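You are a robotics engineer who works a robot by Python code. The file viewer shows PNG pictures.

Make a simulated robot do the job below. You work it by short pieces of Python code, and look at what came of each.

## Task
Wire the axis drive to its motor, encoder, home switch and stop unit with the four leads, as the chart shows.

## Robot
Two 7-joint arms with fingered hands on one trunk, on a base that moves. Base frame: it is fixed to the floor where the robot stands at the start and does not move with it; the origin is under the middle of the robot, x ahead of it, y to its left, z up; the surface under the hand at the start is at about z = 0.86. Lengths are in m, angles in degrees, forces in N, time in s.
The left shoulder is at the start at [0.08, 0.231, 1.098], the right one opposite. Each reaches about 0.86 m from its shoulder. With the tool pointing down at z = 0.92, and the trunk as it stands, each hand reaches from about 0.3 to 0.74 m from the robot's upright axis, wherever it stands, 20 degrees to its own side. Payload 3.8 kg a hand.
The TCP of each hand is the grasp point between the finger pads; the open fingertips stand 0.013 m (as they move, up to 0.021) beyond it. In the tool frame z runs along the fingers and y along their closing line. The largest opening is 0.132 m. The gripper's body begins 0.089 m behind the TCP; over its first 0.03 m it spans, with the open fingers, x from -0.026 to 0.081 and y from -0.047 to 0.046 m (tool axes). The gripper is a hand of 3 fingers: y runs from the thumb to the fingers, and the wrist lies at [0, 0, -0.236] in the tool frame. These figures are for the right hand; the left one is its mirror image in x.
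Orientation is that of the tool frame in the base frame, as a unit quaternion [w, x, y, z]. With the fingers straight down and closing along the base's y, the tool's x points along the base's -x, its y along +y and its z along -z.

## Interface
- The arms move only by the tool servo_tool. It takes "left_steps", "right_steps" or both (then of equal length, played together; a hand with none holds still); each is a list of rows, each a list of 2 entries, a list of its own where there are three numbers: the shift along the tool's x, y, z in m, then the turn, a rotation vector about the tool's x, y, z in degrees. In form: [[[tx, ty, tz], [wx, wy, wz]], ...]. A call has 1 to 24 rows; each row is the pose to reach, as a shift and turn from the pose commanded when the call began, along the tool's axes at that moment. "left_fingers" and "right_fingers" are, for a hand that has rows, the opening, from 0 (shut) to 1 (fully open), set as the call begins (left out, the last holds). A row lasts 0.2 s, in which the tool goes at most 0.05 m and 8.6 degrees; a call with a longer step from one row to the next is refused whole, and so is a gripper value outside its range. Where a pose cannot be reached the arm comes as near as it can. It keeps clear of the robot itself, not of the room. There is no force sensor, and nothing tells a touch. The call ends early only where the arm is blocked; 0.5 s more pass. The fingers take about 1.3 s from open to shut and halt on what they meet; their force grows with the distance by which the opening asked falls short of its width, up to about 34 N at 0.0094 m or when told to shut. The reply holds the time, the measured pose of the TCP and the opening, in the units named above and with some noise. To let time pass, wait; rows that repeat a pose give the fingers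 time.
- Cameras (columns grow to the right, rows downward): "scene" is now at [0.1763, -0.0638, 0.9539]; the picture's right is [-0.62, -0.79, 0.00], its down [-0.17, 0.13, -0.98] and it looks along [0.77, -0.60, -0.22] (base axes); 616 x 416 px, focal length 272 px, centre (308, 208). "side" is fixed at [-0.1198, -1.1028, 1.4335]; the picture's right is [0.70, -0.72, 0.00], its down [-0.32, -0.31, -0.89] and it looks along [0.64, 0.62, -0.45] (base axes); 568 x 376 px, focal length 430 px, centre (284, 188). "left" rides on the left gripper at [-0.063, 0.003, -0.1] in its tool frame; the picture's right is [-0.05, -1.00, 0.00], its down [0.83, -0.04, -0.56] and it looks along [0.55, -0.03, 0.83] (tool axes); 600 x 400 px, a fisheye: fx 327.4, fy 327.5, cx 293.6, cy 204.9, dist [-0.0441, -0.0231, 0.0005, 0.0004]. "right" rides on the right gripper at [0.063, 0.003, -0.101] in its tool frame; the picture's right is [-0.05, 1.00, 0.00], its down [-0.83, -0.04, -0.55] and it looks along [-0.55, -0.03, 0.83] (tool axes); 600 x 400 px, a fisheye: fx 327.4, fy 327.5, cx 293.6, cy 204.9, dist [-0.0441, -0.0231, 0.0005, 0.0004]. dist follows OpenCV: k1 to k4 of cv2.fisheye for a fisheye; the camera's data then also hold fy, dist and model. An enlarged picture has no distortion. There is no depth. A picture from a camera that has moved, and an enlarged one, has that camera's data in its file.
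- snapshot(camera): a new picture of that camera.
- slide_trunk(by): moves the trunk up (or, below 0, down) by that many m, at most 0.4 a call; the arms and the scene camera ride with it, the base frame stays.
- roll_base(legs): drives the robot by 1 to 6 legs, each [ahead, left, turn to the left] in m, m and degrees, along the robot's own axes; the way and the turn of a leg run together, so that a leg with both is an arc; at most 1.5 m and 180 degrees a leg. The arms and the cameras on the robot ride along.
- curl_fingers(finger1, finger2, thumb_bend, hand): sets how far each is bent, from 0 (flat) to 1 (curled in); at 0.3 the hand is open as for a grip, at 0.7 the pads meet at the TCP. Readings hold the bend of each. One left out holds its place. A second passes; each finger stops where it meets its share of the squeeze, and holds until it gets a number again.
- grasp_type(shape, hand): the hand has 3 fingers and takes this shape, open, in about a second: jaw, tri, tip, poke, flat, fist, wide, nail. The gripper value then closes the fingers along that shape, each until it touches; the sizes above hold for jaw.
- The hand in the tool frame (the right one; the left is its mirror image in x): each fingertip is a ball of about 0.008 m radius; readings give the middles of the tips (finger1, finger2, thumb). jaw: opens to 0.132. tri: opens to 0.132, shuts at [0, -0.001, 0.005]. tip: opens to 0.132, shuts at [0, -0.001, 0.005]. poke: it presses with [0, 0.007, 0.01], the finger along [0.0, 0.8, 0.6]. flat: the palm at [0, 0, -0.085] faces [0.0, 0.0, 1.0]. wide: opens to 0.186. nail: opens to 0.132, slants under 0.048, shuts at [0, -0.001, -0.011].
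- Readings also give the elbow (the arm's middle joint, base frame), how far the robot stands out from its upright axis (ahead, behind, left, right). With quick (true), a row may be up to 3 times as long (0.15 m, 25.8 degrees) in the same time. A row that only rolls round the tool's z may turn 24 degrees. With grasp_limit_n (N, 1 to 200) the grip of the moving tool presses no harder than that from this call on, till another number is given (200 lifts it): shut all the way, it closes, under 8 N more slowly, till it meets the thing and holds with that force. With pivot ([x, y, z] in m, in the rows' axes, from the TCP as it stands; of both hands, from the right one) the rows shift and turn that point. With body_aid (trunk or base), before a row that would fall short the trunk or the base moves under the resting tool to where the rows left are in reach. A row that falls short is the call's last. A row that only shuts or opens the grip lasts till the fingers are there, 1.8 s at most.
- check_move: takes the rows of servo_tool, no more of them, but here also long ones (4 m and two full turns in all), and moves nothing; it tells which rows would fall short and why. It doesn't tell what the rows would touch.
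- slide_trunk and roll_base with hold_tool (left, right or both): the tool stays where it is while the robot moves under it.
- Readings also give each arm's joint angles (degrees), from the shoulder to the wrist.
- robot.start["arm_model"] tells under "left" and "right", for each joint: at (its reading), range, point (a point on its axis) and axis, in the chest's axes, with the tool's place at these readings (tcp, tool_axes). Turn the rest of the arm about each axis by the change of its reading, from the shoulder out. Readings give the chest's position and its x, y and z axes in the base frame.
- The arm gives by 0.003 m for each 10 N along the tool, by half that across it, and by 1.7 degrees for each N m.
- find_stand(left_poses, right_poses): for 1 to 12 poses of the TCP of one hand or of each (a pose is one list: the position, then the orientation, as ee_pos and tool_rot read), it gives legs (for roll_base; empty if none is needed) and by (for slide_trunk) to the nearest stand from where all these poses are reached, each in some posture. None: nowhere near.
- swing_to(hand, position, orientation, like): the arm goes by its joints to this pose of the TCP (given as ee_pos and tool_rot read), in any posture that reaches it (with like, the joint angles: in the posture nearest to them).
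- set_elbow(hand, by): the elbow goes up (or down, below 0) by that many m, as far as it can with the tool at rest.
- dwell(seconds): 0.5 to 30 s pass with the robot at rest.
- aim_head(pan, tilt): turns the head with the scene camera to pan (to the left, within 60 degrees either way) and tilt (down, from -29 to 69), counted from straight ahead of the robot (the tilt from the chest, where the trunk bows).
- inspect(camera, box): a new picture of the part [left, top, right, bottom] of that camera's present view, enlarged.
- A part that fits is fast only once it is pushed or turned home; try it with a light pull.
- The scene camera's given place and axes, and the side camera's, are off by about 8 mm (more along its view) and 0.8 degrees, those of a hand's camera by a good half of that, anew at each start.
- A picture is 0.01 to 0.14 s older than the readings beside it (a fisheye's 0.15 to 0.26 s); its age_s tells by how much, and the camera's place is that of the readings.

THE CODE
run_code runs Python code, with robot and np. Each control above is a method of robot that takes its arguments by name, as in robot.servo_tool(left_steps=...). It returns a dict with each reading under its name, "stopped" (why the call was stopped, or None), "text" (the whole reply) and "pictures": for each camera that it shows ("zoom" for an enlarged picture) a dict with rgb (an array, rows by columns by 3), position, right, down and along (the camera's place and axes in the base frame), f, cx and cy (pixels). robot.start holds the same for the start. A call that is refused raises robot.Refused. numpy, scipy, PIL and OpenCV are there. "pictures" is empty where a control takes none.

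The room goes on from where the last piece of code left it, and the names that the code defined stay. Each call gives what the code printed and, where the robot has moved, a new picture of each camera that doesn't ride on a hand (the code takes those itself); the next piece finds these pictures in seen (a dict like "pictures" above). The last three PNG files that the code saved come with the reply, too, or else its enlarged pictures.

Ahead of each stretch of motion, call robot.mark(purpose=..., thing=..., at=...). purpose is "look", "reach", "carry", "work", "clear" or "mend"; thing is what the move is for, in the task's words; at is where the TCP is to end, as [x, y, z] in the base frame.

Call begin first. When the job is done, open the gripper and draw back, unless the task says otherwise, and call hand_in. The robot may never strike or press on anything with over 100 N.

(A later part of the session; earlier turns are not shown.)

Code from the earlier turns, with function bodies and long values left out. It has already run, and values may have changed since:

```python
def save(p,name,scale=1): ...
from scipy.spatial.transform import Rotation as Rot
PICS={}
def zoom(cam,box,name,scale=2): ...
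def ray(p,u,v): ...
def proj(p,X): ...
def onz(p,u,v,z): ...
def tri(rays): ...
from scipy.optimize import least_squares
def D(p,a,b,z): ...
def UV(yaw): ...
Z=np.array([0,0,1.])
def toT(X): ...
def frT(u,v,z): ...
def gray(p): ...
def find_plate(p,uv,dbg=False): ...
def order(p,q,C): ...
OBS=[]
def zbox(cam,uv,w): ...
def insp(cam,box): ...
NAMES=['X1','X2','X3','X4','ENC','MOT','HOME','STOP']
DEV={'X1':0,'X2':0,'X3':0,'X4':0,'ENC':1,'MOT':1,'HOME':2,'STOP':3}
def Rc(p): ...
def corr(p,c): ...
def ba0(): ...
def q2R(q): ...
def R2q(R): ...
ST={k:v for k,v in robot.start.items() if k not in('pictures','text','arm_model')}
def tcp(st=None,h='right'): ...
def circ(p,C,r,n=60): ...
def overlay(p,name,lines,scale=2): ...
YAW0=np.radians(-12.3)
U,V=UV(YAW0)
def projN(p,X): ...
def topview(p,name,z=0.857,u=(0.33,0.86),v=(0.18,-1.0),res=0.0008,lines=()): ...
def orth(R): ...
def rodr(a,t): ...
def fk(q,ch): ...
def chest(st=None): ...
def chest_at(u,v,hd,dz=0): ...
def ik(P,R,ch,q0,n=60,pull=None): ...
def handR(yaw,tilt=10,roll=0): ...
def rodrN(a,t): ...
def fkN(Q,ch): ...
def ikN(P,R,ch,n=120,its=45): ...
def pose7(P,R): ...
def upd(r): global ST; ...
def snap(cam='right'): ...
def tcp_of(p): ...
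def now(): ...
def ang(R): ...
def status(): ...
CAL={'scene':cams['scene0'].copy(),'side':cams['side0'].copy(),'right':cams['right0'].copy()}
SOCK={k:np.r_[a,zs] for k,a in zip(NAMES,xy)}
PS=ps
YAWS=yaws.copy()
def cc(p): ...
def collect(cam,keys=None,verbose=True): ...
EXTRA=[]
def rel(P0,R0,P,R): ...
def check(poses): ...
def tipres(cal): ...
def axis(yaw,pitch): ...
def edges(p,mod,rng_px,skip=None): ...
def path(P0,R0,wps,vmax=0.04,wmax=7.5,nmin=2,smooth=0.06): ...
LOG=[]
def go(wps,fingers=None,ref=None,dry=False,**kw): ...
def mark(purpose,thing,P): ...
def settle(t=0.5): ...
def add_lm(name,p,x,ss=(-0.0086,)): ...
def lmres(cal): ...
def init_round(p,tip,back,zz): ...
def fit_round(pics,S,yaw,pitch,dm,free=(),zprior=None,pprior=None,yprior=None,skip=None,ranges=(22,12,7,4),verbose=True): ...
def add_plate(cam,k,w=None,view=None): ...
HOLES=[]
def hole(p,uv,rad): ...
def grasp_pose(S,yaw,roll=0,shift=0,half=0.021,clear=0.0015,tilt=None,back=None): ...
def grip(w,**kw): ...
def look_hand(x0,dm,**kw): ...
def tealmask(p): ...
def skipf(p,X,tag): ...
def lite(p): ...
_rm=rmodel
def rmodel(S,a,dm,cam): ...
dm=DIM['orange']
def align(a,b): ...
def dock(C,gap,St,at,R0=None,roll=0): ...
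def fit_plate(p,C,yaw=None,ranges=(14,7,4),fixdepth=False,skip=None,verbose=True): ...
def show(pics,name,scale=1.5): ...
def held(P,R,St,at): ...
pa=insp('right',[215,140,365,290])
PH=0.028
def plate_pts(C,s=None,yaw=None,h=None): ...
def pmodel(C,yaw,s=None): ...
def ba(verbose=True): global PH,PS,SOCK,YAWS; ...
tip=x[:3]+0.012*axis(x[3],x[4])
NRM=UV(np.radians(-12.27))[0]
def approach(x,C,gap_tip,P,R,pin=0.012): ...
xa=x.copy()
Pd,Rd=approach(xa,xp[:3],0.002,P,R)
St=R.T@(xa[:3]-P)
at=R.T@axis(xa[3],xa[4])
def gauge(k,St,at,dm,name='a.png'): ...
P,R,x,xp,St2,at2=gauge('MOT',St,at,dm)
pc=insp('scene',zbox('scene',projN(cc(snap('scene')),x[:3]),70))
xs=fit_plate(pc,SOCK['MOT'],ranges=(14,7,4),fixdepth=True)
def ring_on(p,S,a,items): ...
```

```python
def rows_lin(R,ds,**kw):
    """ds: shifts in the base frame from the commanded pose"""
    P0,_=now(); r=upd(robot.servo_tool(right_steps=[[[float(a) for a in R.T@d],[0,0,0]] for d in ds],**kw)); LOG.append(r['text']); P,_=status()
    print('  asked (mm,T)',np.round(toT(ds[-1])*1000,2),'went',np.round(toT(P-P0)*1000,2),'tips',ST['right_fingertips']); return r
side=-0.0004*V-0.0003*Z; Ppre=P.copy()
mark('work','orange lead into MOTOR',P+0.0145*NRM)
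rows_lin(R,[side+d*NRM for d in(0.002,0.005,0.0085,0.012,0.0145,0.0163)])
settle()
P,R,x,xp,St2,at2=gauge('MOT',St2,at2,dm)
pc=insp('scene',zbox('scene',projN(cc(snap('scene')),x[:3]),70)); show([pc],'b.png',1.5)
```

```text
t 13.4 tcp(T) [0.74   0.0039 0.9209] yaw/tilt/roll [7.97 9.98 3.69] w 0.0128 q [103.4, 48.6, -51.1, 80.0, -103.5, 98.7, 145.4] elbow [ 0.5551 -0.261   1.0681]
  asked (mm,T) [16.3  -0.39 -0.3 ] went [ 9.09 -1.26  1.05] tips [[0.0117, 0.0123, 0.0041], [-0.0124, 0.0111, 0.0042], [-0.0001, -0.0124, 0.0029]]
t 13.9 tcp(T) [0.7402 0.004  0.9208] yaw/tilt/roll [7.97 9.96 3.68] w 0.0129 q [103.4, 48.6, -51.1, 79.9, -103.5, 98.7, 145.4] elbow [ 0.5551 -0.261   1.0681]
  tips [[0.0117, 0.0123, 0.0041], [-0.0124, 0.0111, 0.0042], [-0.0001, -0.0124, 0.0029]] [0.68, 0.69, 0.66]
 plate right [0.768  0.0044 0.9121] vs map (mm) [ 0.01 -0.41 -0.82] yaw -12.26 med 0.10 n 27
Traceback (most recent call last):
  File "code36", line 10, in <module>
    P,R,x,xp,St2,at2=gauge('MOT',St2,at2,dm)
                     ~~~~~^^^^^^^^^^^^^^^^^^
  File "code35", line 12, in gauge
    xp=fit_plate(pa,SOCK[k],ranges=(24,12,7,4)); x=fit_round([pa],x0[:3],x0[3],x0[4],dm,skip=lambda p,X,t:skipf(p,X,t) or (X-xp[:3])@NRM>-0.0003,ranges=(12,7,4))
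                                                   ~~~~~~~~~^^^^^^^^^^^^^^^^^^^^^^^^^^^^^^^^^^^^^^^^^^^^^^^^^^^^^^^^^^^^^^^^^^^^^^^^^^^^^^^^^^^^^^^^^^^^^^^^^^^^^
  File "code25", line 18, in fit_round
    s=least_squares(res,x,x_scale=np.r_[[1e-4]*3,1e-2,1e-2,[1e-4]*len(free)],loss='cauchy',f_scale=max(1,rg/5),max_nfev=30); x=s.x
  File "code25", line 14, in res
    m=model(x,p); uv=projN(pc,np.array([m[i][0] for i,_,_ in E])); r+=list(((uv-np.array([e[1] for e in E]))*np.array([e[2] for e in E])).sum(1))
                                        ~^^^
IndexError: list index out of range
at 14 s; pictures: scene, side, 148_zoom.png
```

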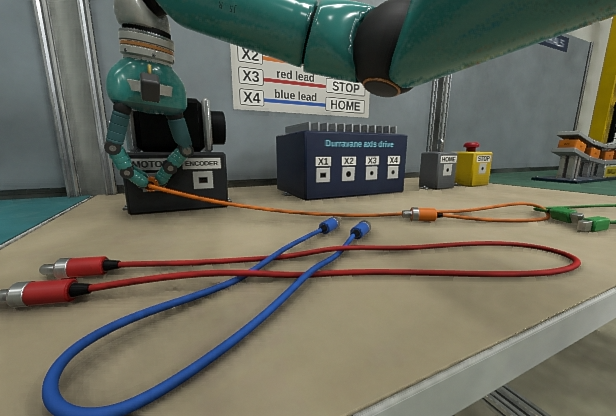

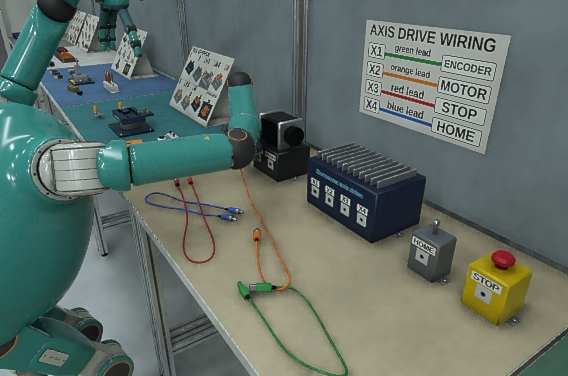

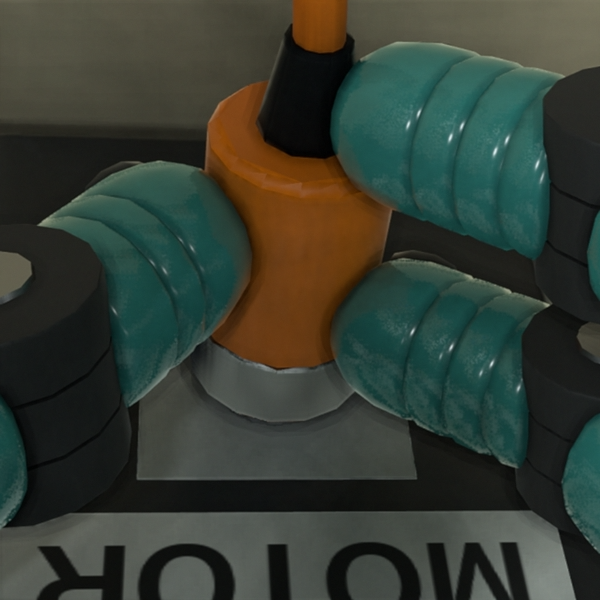

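```python
def rmodel(S,a,dm,cam):
    out=_rm(S,a,dm,cam); e=cam-S; e0=e-(e@a)*a; n1=e0/np.linalg.norm(e0); n2=np.cross(a,n1); L=dm['L']; hid='' if e@a<-L-0.01 else 'hidden'
    for t in np.radians(np.linspace(-60,60,7)):
        w=np.cos(t)*n1+np.sin(t)*n2; out.append((S-L*a+dm.get('rboot',.005)*w,np.cross(a,w),w,hid or 'boot'))
    for t in np.radians(np.linspace(-45,45,9)):
        w=np.cos(t)*n1+np.sin(t)*n2; out.append((S-dm.get('s0',.0008)*a+dm['rr']*w,np.cross(a,w),a,hid or 'rim'))
    for t in np.radians([105,120,135,150,-105,-120,-135,-150]):
        w=np.cos(t)*n1+np.sin(t)*n2; out.append((S-(L-dm.get('s2',.0006))*a+(dm['rb']-.0005)*w,np.cross(a,w),w-a,hid or 'body'))
    return out
_sk=skipf
def skipf(p,X,tag): return tag=='hidden' or _sk(p,X,tag)
def gauge(k,St,at,dm,name='a.png',inside=False,ranges=(12,7,4)):
    P,R=now(); pa=insp('right',[215,135,365,285]); x0=held(P,R,St,at)
    xp=fit_plate(pa,SOCK[k],ranges=(24,12,7,4)); x=fit_round([pa],x0[:3],x0[3],x0[4],dm,skip=lambda p,X,t:skipf(p,X,t) or (inside and t in('pin','tip')),ranges=ranges,pprior=(x0[4],0.03))
    St2,at2=R.T@(x[:3]-P),R.T@axis(x[3],x[4]); print(' in tool',St2,at2)
    print(' tip - socket (mm,T)',np.round(toT(x[:3]+0.012*axis(x[3],x[4])-xp[:3])*1000,2),'shoulder',np.round(toT(x[:3]-xp[:3])*1000,2))
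    show([pa],name,1.6); return P,R,x,xp,St2,at2
P,R,x,xp,St3,at3=gauge('MOT',St2+np.array([.001,0,-.001]),at2,dm,inside=True,ranges=(20,12,7,4))
pc=insp('scene',zbox('scene',projN(cc(snap('scene')),x[:3]),90)); show([pc],'b.png',2)
pl=snap('left'); print(projN(pl,x[:3])); 
```

```text
plate right [0.768  0.0044 0.9121] vs map (mm) [ 0.01 -0.41 -0.81] yaw -12.26 med 0.09 n 26
S(T) [0.7632 0.0045 0.9131] yaw -1.28 pitch 0.29 {} med 0.34 n 41 sig [0.25 0.15 0.2 ] [0.4  0.38]
 in tool [-0.0212 -0.0033  0.0113] [-0.9748 -0.1601  0.1555]
 tip - socket (mm,T) [ 7.22 -0.25  1.08] shoulder [-4.78  0.02  1.02]
[ 363.7686 -127.5994]
at 14 s; pictures: a.png, b.png
```

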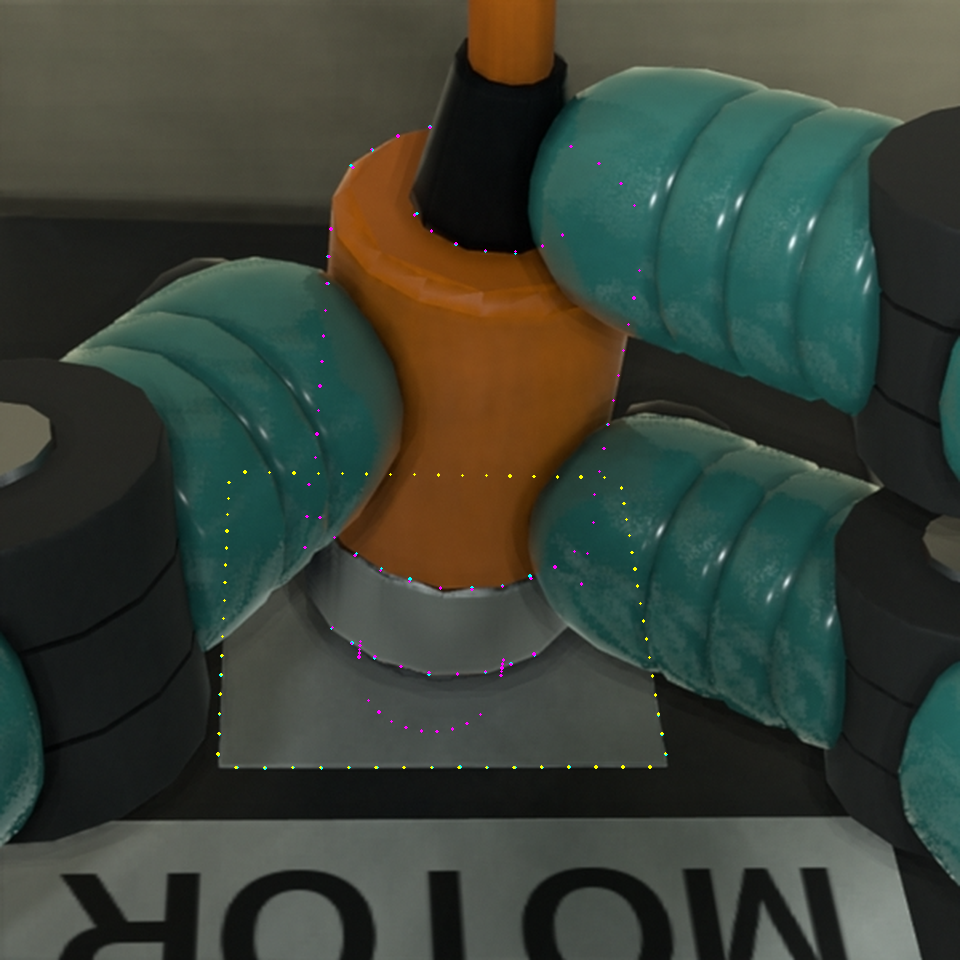

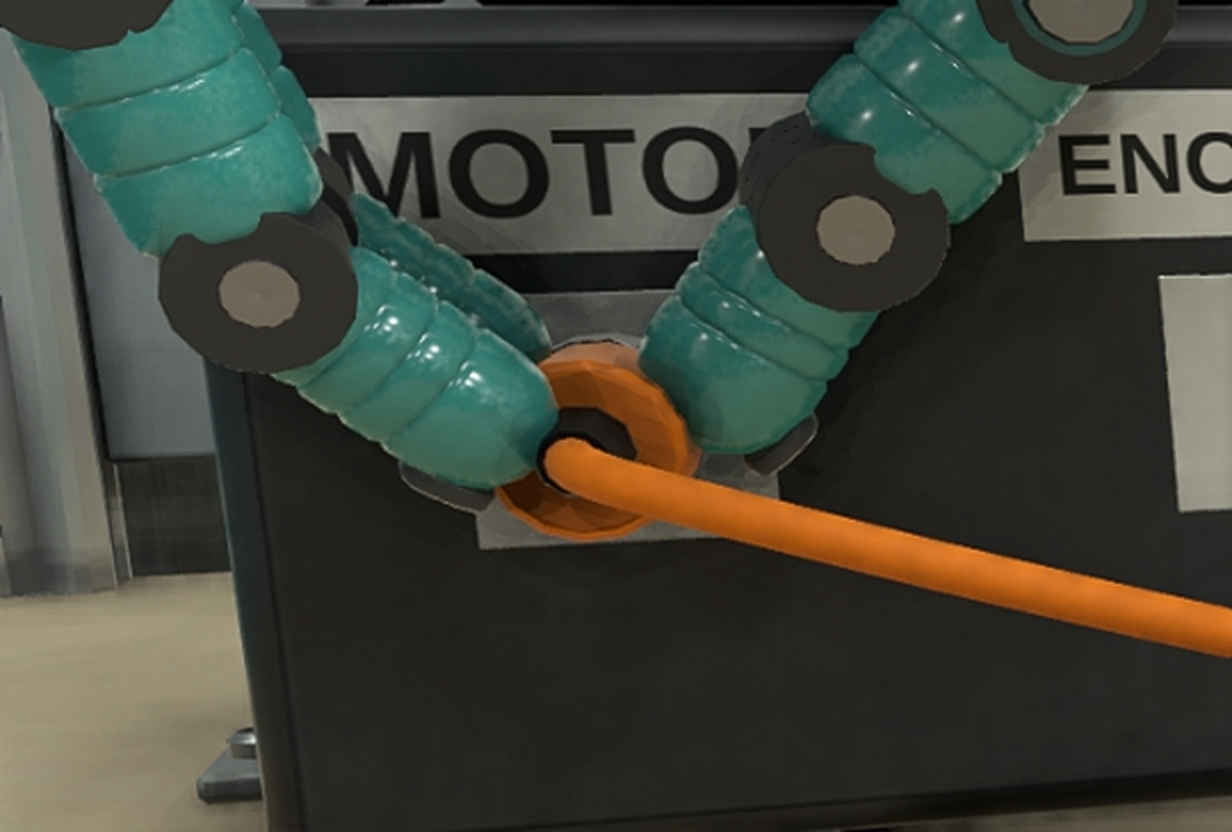

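```python
for t in LOG[-2:]:
    print([l for l in t.split('\n') if l.startswith(('chest','robot x','right_ee','right_tool','right_joint','clock','trunk'))])
print(LOG[-1])
print(toT(fk(ST['right_joint angles'],chest())[0]),toT(P))
pb=insp('side',[200,60,340,190]); save(pb,'a.png',2)
pc=insp('scene',[70,0,270,215]); save(pc,'b.png',2)
save(snap(),'c.png',2)
```

```text
['clock: 11.5', 'right_ee_pos: [0.7169, -0.1515, 0.9199]', 'right_tool_rot: [0.092, 0.042, 0.994, 0.028]', 'right_joint angles: [102.7, 49.6, -50.7, 83.8, -103.5, 99.1, 148.2]', 'trunk travel left (down, up): [-0.375, 0.107]', 'robot x, y, heading: [0.0934, -0.0235, 0.1]', 'chest position: [0.1375, -0.0205, 1.0741]', 'chest axes: [[0.8935, 0.0, -0.4491], [0.0, 1.0, 0.0001], [0.4491, -0.0001, 0.8935]]']
['clock: 13.4', 'right_ee_pos: [0.7243, -0.1546, 0.92]', 'right_tool_rot: [0.088, 0.041, 0.995, 0.029]', 'right_joint angles: [103.4, 48.6, -51.1, 80.0, -103.5, 98.7, 145.4]', 'trunk travel left (down, up): [-0.375, 0.107]', 'robot x, y, heading: [0.0932, -0.0235, 0.1]', 'chest position: [0.1365, -0.0206, 1.075]', 'chest axes: [[0.8941, -0.0001, -0.4479], [0.0, 1.0, -0.0002], [0.4479, 0.0002, 0.8941]]']
clock: 13.4
left_ee_pos: [0.3952, -0.0738, 1.2718]
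left_tool_rot: [0.001, 0.0, 1.0, 0.0]
left_gripper_width: 0.1318
left_shape: jaw
left_bend: [0.3, 0.3, 0.3]
left_fingertips: [[-0.0114, 0.074, 0.0056], [0.0122, 0.0738, 0.005], [0.0005, -0.0752, 0.004]]
left_joint angles: [169.2, 34.9, -73.3, 69.4, -40.0, 115.0, -2.8]
left_elbow: [0.3662, 0.186, 1.3612]
right_ee_pos: [0.7243, -0.1546, 0.92]
right_tool_rot: [0.088, 0.041, 0.995, 0.029]
right_gripper_width: 0.0128
right_shape: jaw
right_bend: [0.68, 0.69, 0.66]
right_fingertips: [[0.0117, 0.0123, 0.0041], [-0.0124, 0.0111, 0.0042], [-0.0001, -0.0124, 0.0029]]
right_joint angles: [103.4, 48.6, -51.1, 80.0, -103.5, 98.7, 145.4]
right_elbow: [0.4867, -0.3733, 1.0681]
right joints allow a turn about the tool's z of: [30.0, -310.0]
trunk travel left (down, up): [-0.375, 0.107]
robot x, y, heading: [0.0932, -0.0235, 0.1]
stands out: [0.651, 0.28, 0.291, 0.429]
chest position: [0.1365, -0.0206, 1.075]
chest axes: [[0.8941, -0.0001, -0.4479], [0.0, 1.0, -0.0002], [0.4479, 0.0002, 0.8941]]
head pan, tilt: [-38.1, 12.4]
[0.7412 0.0039 0.9201] [0.7402 0.004  0.9208]
at 14 s; pictures: a.png, b.png, c.png
```

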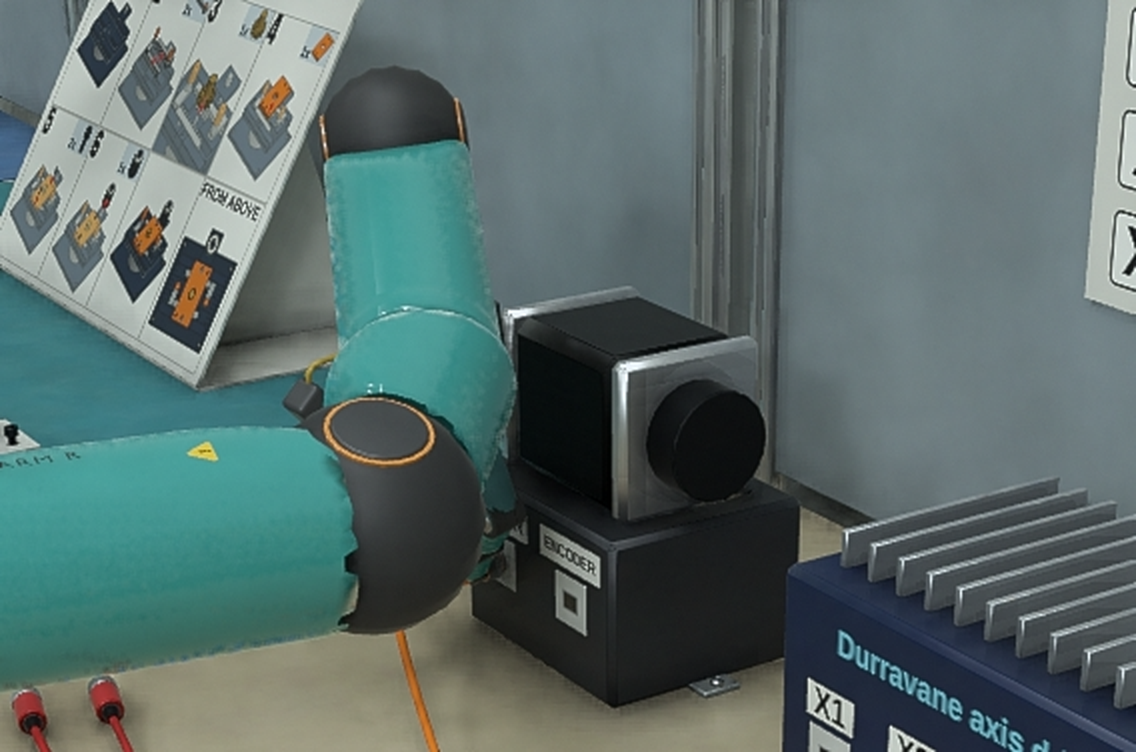

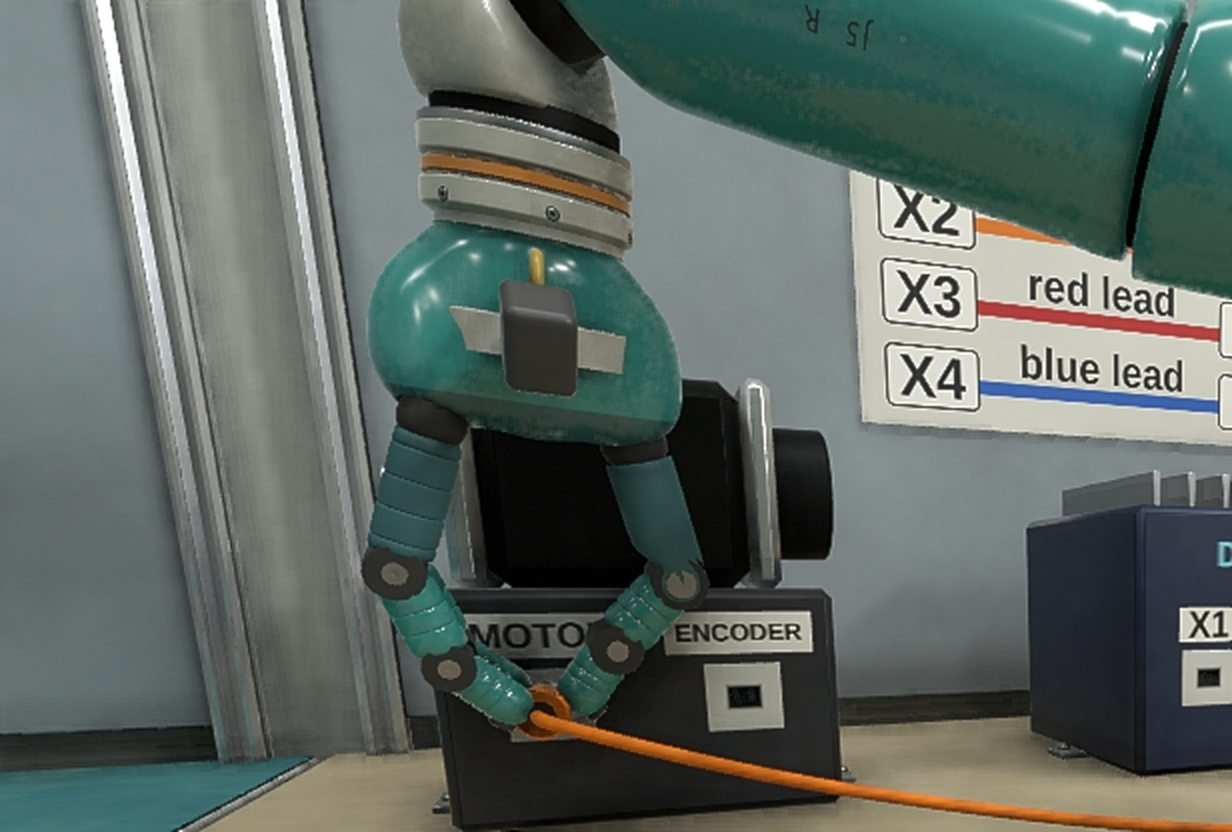

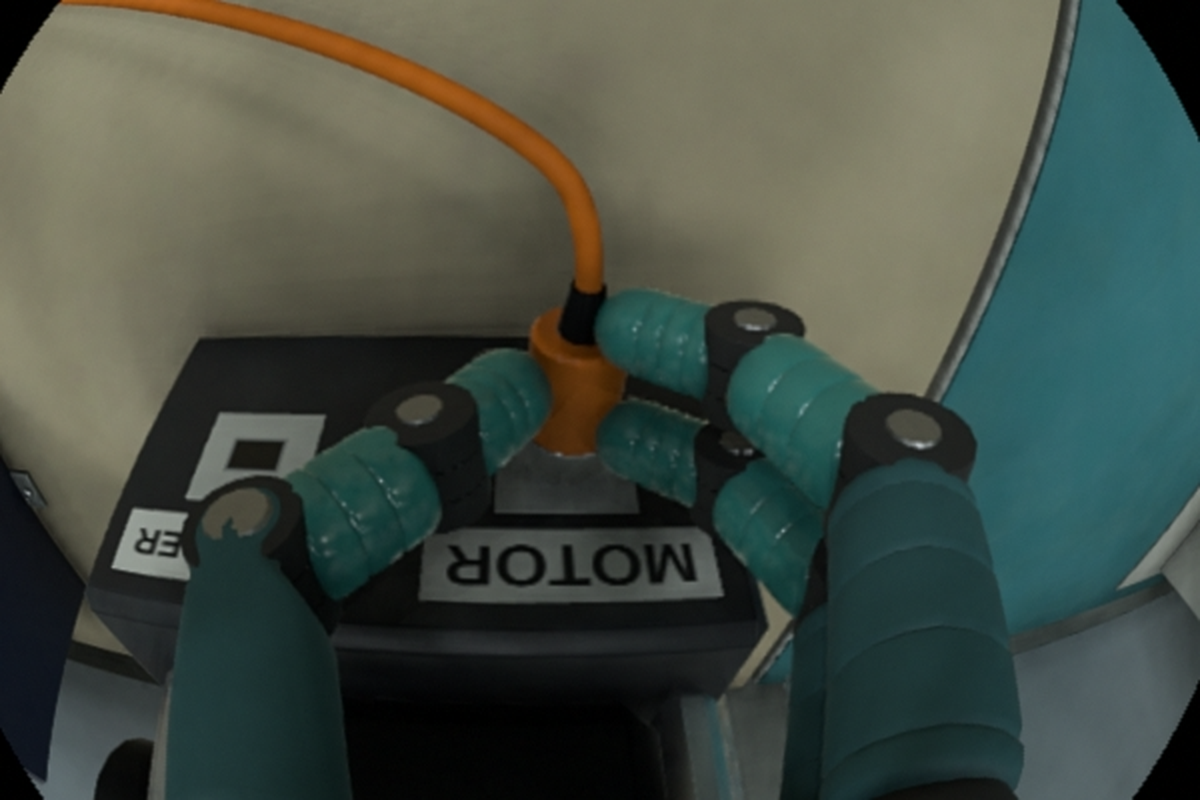

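```python
rows_lin(R,[d*NRM for d in(0.001,0.002)])
settle()
P,R,x,xp,St3,at3=gauge('MOT',St3,at3,dm,inside=True); print(ST['chest position'])
```

```text
t 14.5 tcp(T) [0.7439 0.0039 0.9215] yaw/tilt/roll [ 7.82 10.06  3.78] w 0.0129 q [103.7, 48.3, -51.2, 79.1, -103.7, 98.6, 144.9] elbow [ 0.5552 -0.2561  1.0674]
  asked (mm,T) [2. 0. 0.] went [ 3.67 -0.1   0.75] tips [[0.0117, 0.0123, 0.0041], [-0.0124, 0.0111, 0.0042], [-0.0001, -0.0124, 0.0029]]
t 15.1 tcp(T) [0.7439 0.0039 0.9215] yaw/tilt/roll [ 7.81 10.09  3.76] w 0.0129 q [103.7, 48.3, -51.2, 79.1, -103.7, 98.6, 144.9] elbow [ 0.5552 -0.2561  1.0674]
  tips [[0.0117, 0.0123, 0.0041], [-0.0124, 0.0111, 0.0042], [-0.0001, -0.0124, 0.0029]] [0.68, 0.69, 0.66]
 plate right [0.7681 0.0044 0.9123] vs map (mm) [ 0.15 -0.47 -0.61] yaw -12.40 med 0.11 n 22
S(T) [0.7671 0.0044 0.9134] yaw -1.04 pitch -0.37 {} med 0.31 n 42 sig [0.26 0.15 0.2 ] [0.39 0.38]
 in tool [-0.0213 -0.0032  0.0118] [-0.9734 -0.154   0.1694]
 tip - socket (mm,T) [10.97 -0.17  1.01] shoulder [-1.03  0.05  1.09]
[0.1367, -0.0215, 1.0754]
at 15 s; pictures: scene, side, a.png
```

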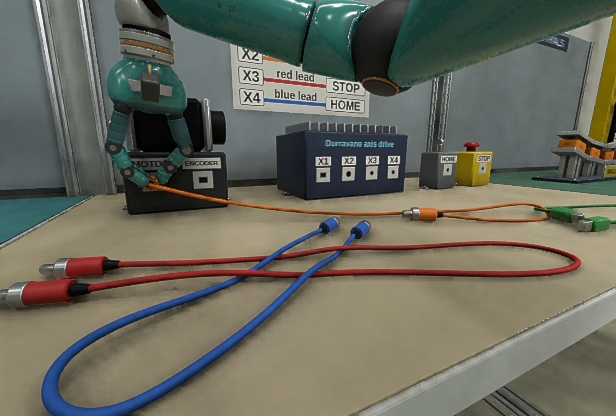

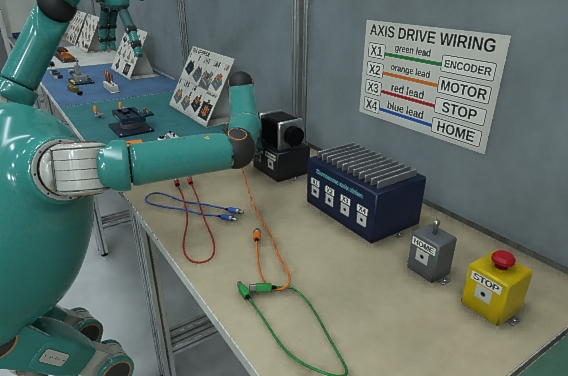

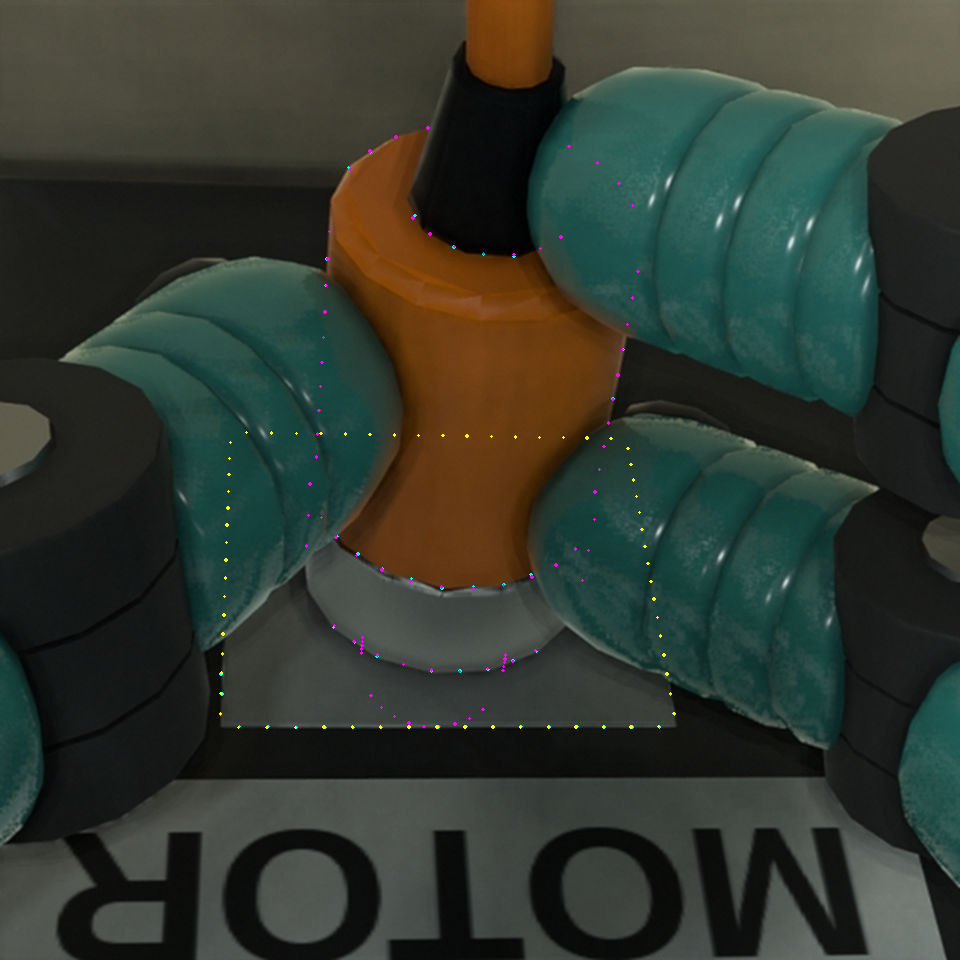

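```python
mark('work','orange plug in MOTOR, light pull',P)
rows_lin(R,[-d*NRM for d in(0.003,0.006,0.008)])
settle()
P,R,x,xp,St3,at3=gauge('MOT',St3,at3,dm,inside=True); print(ST['chest position'])
```

```text
t 15.9 tcp(T) [0.7443 0.0043 0.9206] yaw/tilt/roll [ 7.51 10.68  3.7 ] w 0.0128 q [103.3, 48.9, -51.0, 80.7, -104.1, 98.5, 146.1] elbow [ 0.5569 -0.2648  1.0663]
  asked (mm,T) [-8. -0. -0.] went [ 0.41  0.35 -0.88] tips [[0.0117, 0.0123, 0.0041], [-0.0124, 0.0111, 0.0042], [-0.0001, -0.0124, 0.0029]]
t 16.4 tcp(T) [0.7443 0.0042 0.9206] yaw/tilt/roll [ 7.5  10.73  3.71] w 0.0128 q [103.3, 48.9, -51.0, 80.8, -104.1, 98.5, 146.1] elbow [ 0.5569 -0.2648  1.0663]
  tips [[0.0117, 0.0123, 0.0041], [-0.0124, 0.0111, 0.0042], [-0.0001, -0.0124, 0.0029]] [0.68, 0.69, 0.66]
 plate right [0.7694 0.0052 0.9116] vs map (mm) [ 1.43  0.4  -1.29] yaw -12.41 med 0.12 n 23
S(T) [0.7683 0.0051 0.9127] yaw -0.21 pitch 0.08 {} med 0.30 n 40 sig [0.26 0.16 0.2 ] [0.41 0.37]
 in tool [-0.0221 -0.0027  0.0121] [-0.9755 -0.1338  0.1746]
 tip - socket (mm,T) [10.92 -0.14  1.08] shoulder [-1.07 -0.1   1.07]
[0.1389, -0.0218, 1.0753]
at 16 s; pictures: scene, side, a.png
```

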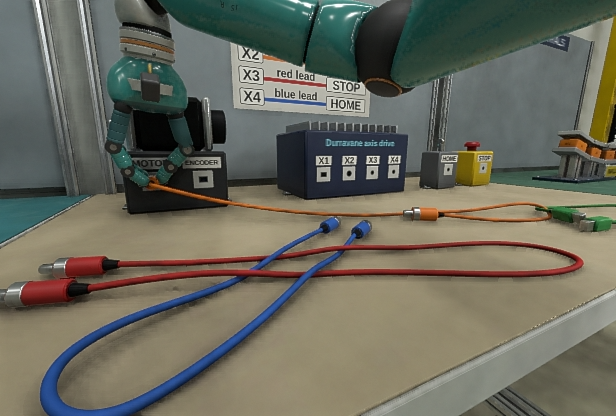

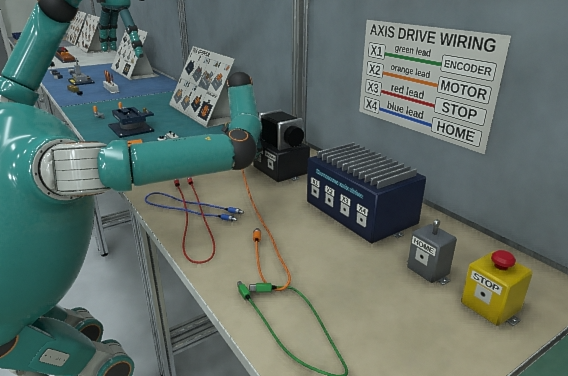

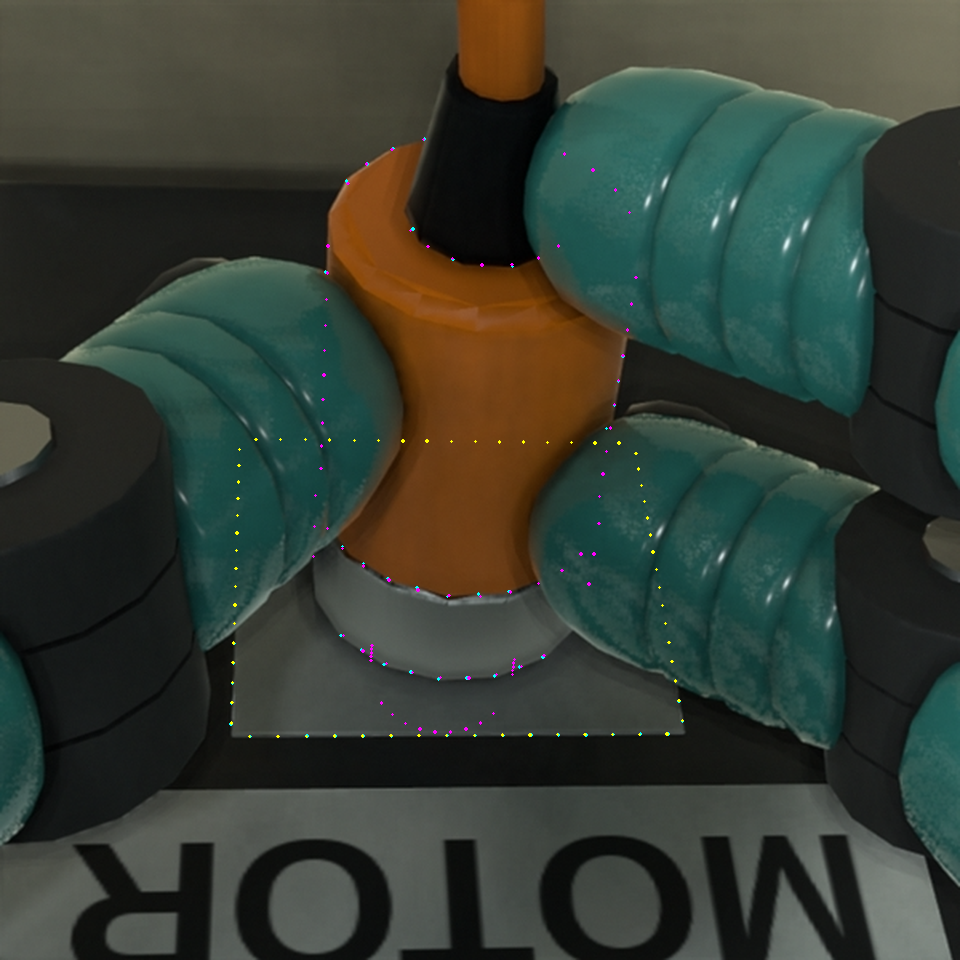

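```python
pb=insp('side',[215,220,355,313]); save(pb,'a.png',2); PICS['s3']=pb
pc=insp('scene',[500,180,616,258]); save(pc,'b.png',2); PICS['c3']=pc
xy=np.array([SOCK[k][:2] for k in NAMES])
topview(cc(insp('side',[130,150,400,376])),'c.png',z=0.866,u=(0.33,0.8),v=(0.15,-0.85))
```

```text
at 16 s; pictures: a.png, b.png, c.png
```

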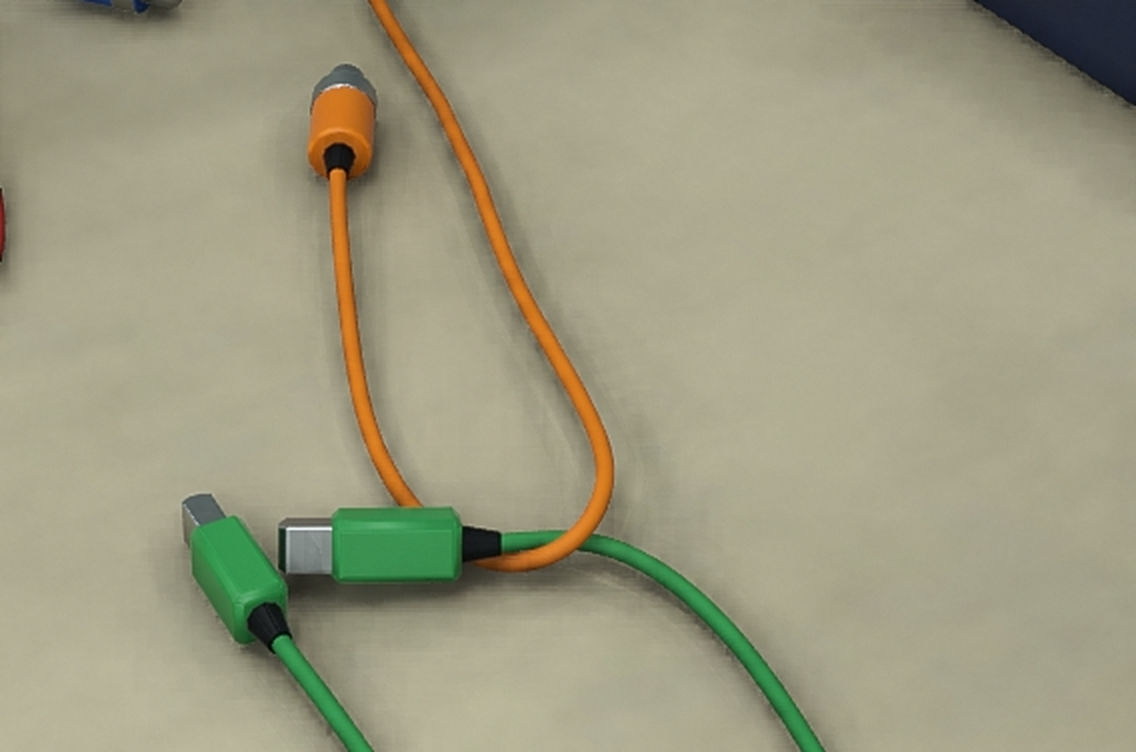

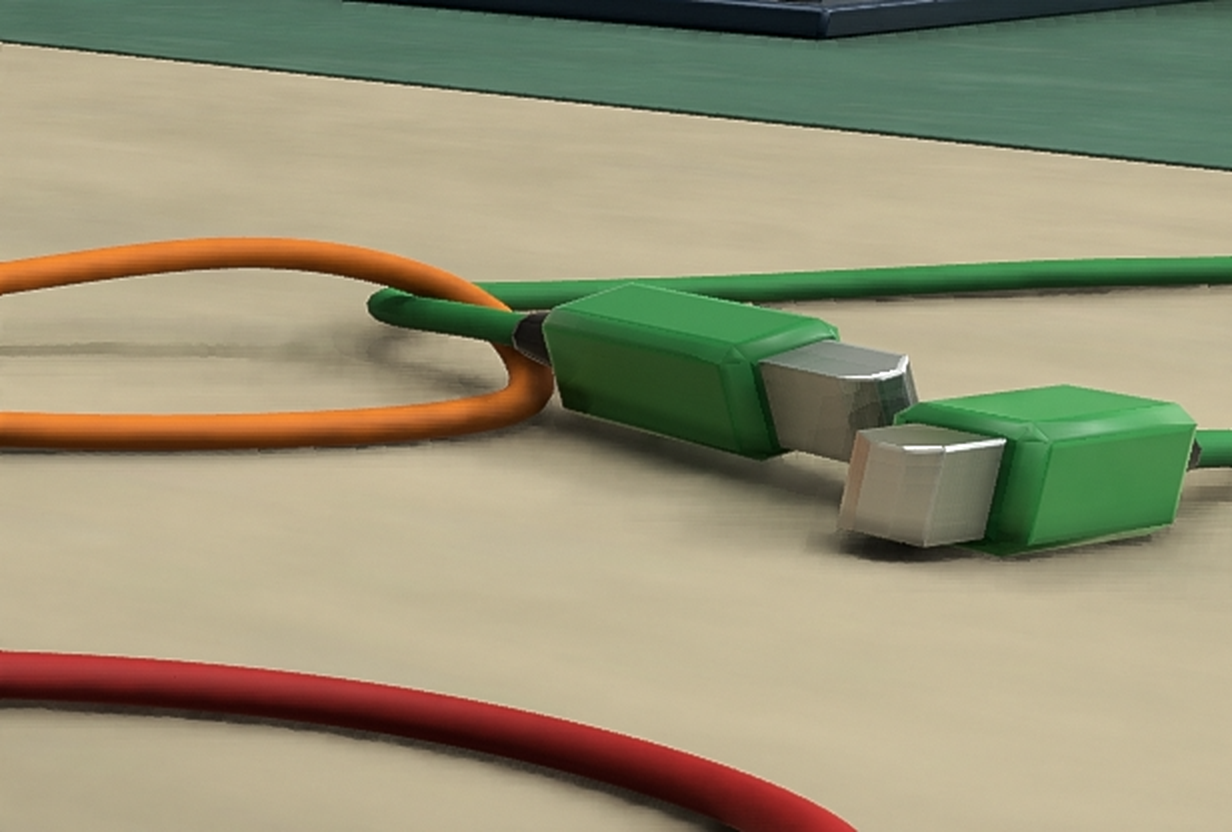

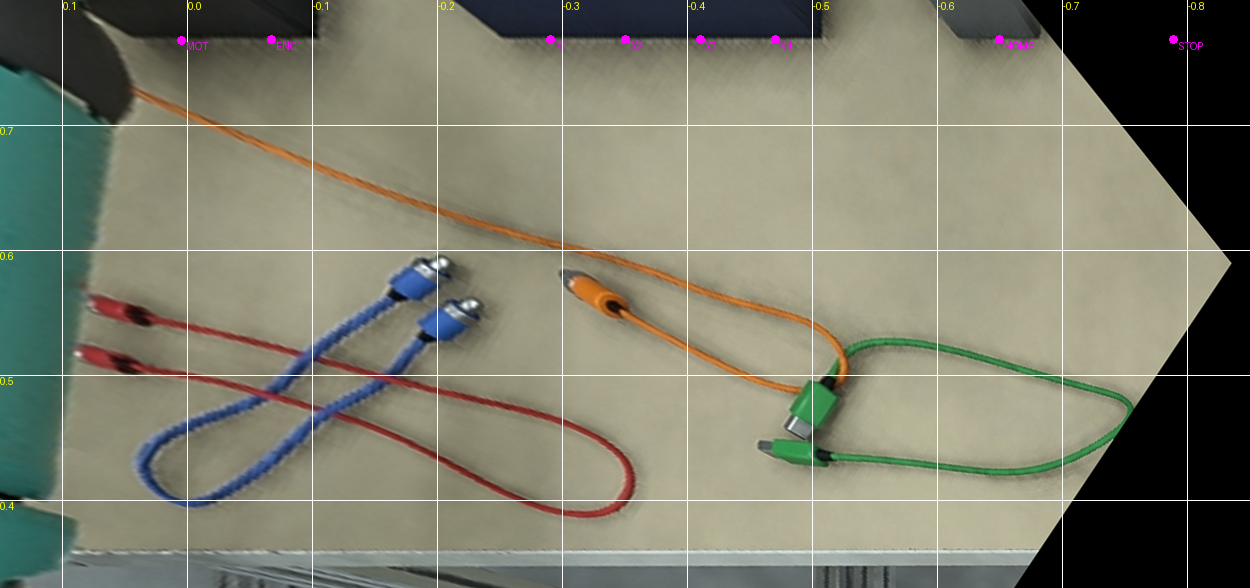

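```python
from scipy.spatial import ConvexHull
GD=dict(L=.032,W=.014,H=.018,c=.002,w=.008,h=.012,N=.012,k=.0025,k1=.002,k2=.0005)
def gverts(g):
    B=[];Nn=[]
    for sy in(1,-1):
        for sz in(1,-1):
            for s,si in((0,-g['c']),(-g['L'],-g['L']+g['c'])):
                B+=[(s,sy*(g['W']/2-g['c']),sz*(g['H']/2-g['c'])),(si,sy*g['W']/2,sz*(g['H']/2-g['c'])),(si,sy*(g['W']/2-g['c']),sz*g['H']/2)]
            Nn+=[(0,sy*g['w']/2,sz*g['h']/2),(g['N']-g['k'],sy*g['w']/2,sz*g['h']/2),(g['N'],sy*(g['w']/2-g['k1']),sz*(g['h']/2-g['k2']))]
    return np.array(B),np.array(Nn)
def topo(Vs):
    h=ConvexHull(Vs); E=[]
    for i,nb in enumerate(h.neighbors):
        for j in nb:
            if j>i and h.equations[i,:3]@h.equations[j,:3]<0.999: E.append((tuple(set(h.simplices[i])&set(h.simplices[j])),h.equations[i],h.equations[j]))
    return E,h.equations
def gR(x): return rodr(Z,x[3]+YAW0)@rodr(np.array([0,1.,0]),-x[4])@rodr(np.array([1.,0,0]),x[5])
def blocked(X,c,eq):
    d=c-X; a=eq[:,:3]@X+eq[:,3]+2e-4; b=eq[:,:3]@d; lo,hi=0,1
    for a_,b_ in zip(a,b):
        if abs(b_)<1e-12:
            if a_>0: return False
        elif b_>0: hi=min(hi,-a_/b_)
        else: lo=max(lo,-a_/b_)
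    return lo<hi
def gsamples(x,g,cam,nose=True):
    Vs=gverts(g); tp=[topo(v) for v in Vs]; c=gR(x).T@(cam-x[:3]); out=[]
    for part in((0,1) if nose else (0,)):
        for (i,j),e1,e2 in tp[part][0]:
            f1,f2=e1[:3]@c+e1[3]>0,e2[:3]@c+e2[3]>0; A,B=Vs[part][i],Vs[part][j]
            sil=f1!=f2
            if part==1 and abs(A[0])<1e-9 and abs(B[0])<1e-9: sil=(f1 and e1[0]>-.9) or (f2 and e2[0]>-.9)
            if not sil: continue
            n=max(1,int(np.linalg.norm(A-B)/0.002))
            for f in (np.arange(n)+.5)/n:
                X=A+(B-A)*f
                if blocked(X,c,tp[1-part][1]): continue
                if part==0 and any(np.linalg.norm(np.cross(np.array([s,0,0])-X,(c-X)/np.linalg.norm(c-X)))<r and (np.array([s,0,0])-X)@(c-X)>0 for s,r in((-.034,.0052),(-.038,.0045),(-.042,.004),(-.047,.0035),(-.052,.0035))): continue
                out.append((part,i,j,f,e1[:3]+e2[:3]))
    return out
def gpts(x,g,sm):
    Vs=gverts(g); R=gR(x); return [(x[:3]+R@(Vs[p][i]*(1-f)+Vs[p][j]*f),R@(Vs[p][j]-Vs[p][i])/np.linalg.norm(Vs[p][j]-Vs[p][i]),R@w,'gb' if p==0 else 'gn') for p,i,j,f,w in sm]
def fit_green(pics,x0,g=None,free=(),priors={},ranges=(20,12,7,4),nose=True,shift=False,skip=None,verbose=True):
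    g=dict(g or GD); nf=len(free); x=np.r_[x0[:6],[g[k] for k in free],np.zeros(2*(len(pics)-1) if shift else 0)]
    for p in pics: p['_c']=lite(cc(p))
    def G(x): d=dict(g); d.update(zip(free,x[6:6+nf])); return d
    def pcam(x,n):
        pc=pics[n]['_c']
        if shift and n: pc=dict(pc); pc['cx']+=x[6+nf+2*n-2]; pc['cy']+=x[6+nf+2*n-1]
        return pc
    for rg in ranges:
        sms=[gsamples(x,G(x),p['_c']['position'],nose) for p in pics]; Es=[]
        for n,(p,sm) in enumerate(zip(pics,sms)):
            q=dict(p); q['cx']=pcam(x,n)['cx']; q['cy']=pcam(x,n)['cy']; Es.append(edges(q,gpts(x,G(x),sm),rg,skip or skipf)); p['_s']=q['_s']
        def res(x):
            r=[]
            for n,(sm,E) in enumerate(zip(sms,Es)):
                if not E: continue
                m=gpts(x,G(x),[sm[e[0]] for e in E]); uv=projN(pcam(x,n),np.array([a[0] for a in m])); r+=list(((uv-np.array([e[1] for e in E]))*np.array([e[2] for e in E])).sum(1))
            for i,pr in priors.items(): r+=[(x[i]-pr[0])/pr[1]/3]*9
            r+=list((x[6:6+nf]-[g[k] for k in free])/0.001)+list(x[6+nf:]/4)
            return np.array(r)
        s=least_squares(res,x,x_scale=np.r_[[1e-4]*3,[1e-2]*3,[1e-4]*nf,np.ones(len(x)-6-nf)],loss='cauchy',f_scale=max(1,rg/5),max_nfev=25); x=s.x
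    sg=np.sqrt(np.diag(np.linalg.pinv(s.jac.T@s.jac)))
    if verbose: print('S(T)',toT(x[:3]),'yaw %.2f pitch %.2f roll %.2f'%tuple(np.degrees(x[3:6])),dict(zip(free,np.round(x[6:6+nf]*1000,2).tolist())),np.round(x[6+nf:],1),'med %.2f n %d'%(np.median(np.abs(s.fun)),len(s.fun)),'sig',np.round(sg[:3]*1000,2),np.round(np.degrees(sg[3:6]),2))
    for n,(p,sm,E) in enumerate(zip(pics,sms,Es)): p['_m']=projN(pcam(x,n),np.array([a[0] for a in gpts(x,G(x),sm)])); p['_e']=np.array([e[1] for e in E])
    return x[:6],G(x)
def pnp_green(obs,x0,g=None):
    """obs: (pic, model point, pixel)"""
    pcs=[lite(cc(o[0])) for o in obs]
    s=least_squares(lambda x:np.concatenate([projN(pc,x[:3]+gR(x)@np.array(o[1]))-np.array(o[2]) for pc,o in zip(pcs,obs)]+[(x[3:]-x0[3:])/0.3]),x0,x_scale=[1e-3]*3+[.1]*3)
    print('pnp',toT(s.x[:3]),np.degrees(s.x[3:]),np.round(s.fun,1)); return s.x
pg,cg,sg_=PICS['r0_green'],PICS['c0_green'],PICS['s0_green']
xg1=pnp_green([(pg,(0,.004,.006),(400,202.5)),(pg,(0,-.004,.006),(395,248.5)),(pg,(.0095,.004,.006),(462,222)),(pg,(-.03,.005,.009),(221,143)),(cg,(.0095,.004,.006),(336,217)),(cg,(.0095,.004,-.006),(330,283))],np.r_[frT(.436,-.487,.872),np.radians(86),0,0])
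xg1,G_=fit_green([pg,cg,sg_],xg1,free=('L','W','H','c','w','h','N','k','k1','k2'),shift=True)
show([pg,cg,sg_],'a.png',1.1)
```

```text
pnp [ 0.4367 -0.4803  0.8707] [83.5531  2.9026  6.4276] [ 2.5 -0.5  3.2  4.  -4.2 -2.2 -1.7 -1.6 -0.6 -1.4  0.1  1.5 -0.1  0.2  0.4]
S(T) [ 0.4372 -0.4812  0.8714] yaw 83.57 pitch -0.25 roll -0.17 {'L': 31.82, 'W': 13.72, 'H': 15.88, 'c': 2.04, 'w': 7.34, 'h': 13.13, 'N': 12.66, 'k': 1.5, 'k1': 1.9, 'k2': 0.66} [10.7  0.3 -1.1  1.6] med 0.27 n 220 sig [0.07 0.19 0.64] [0.14 0.24 0.38]
at 16 s; pictures: a.png
```

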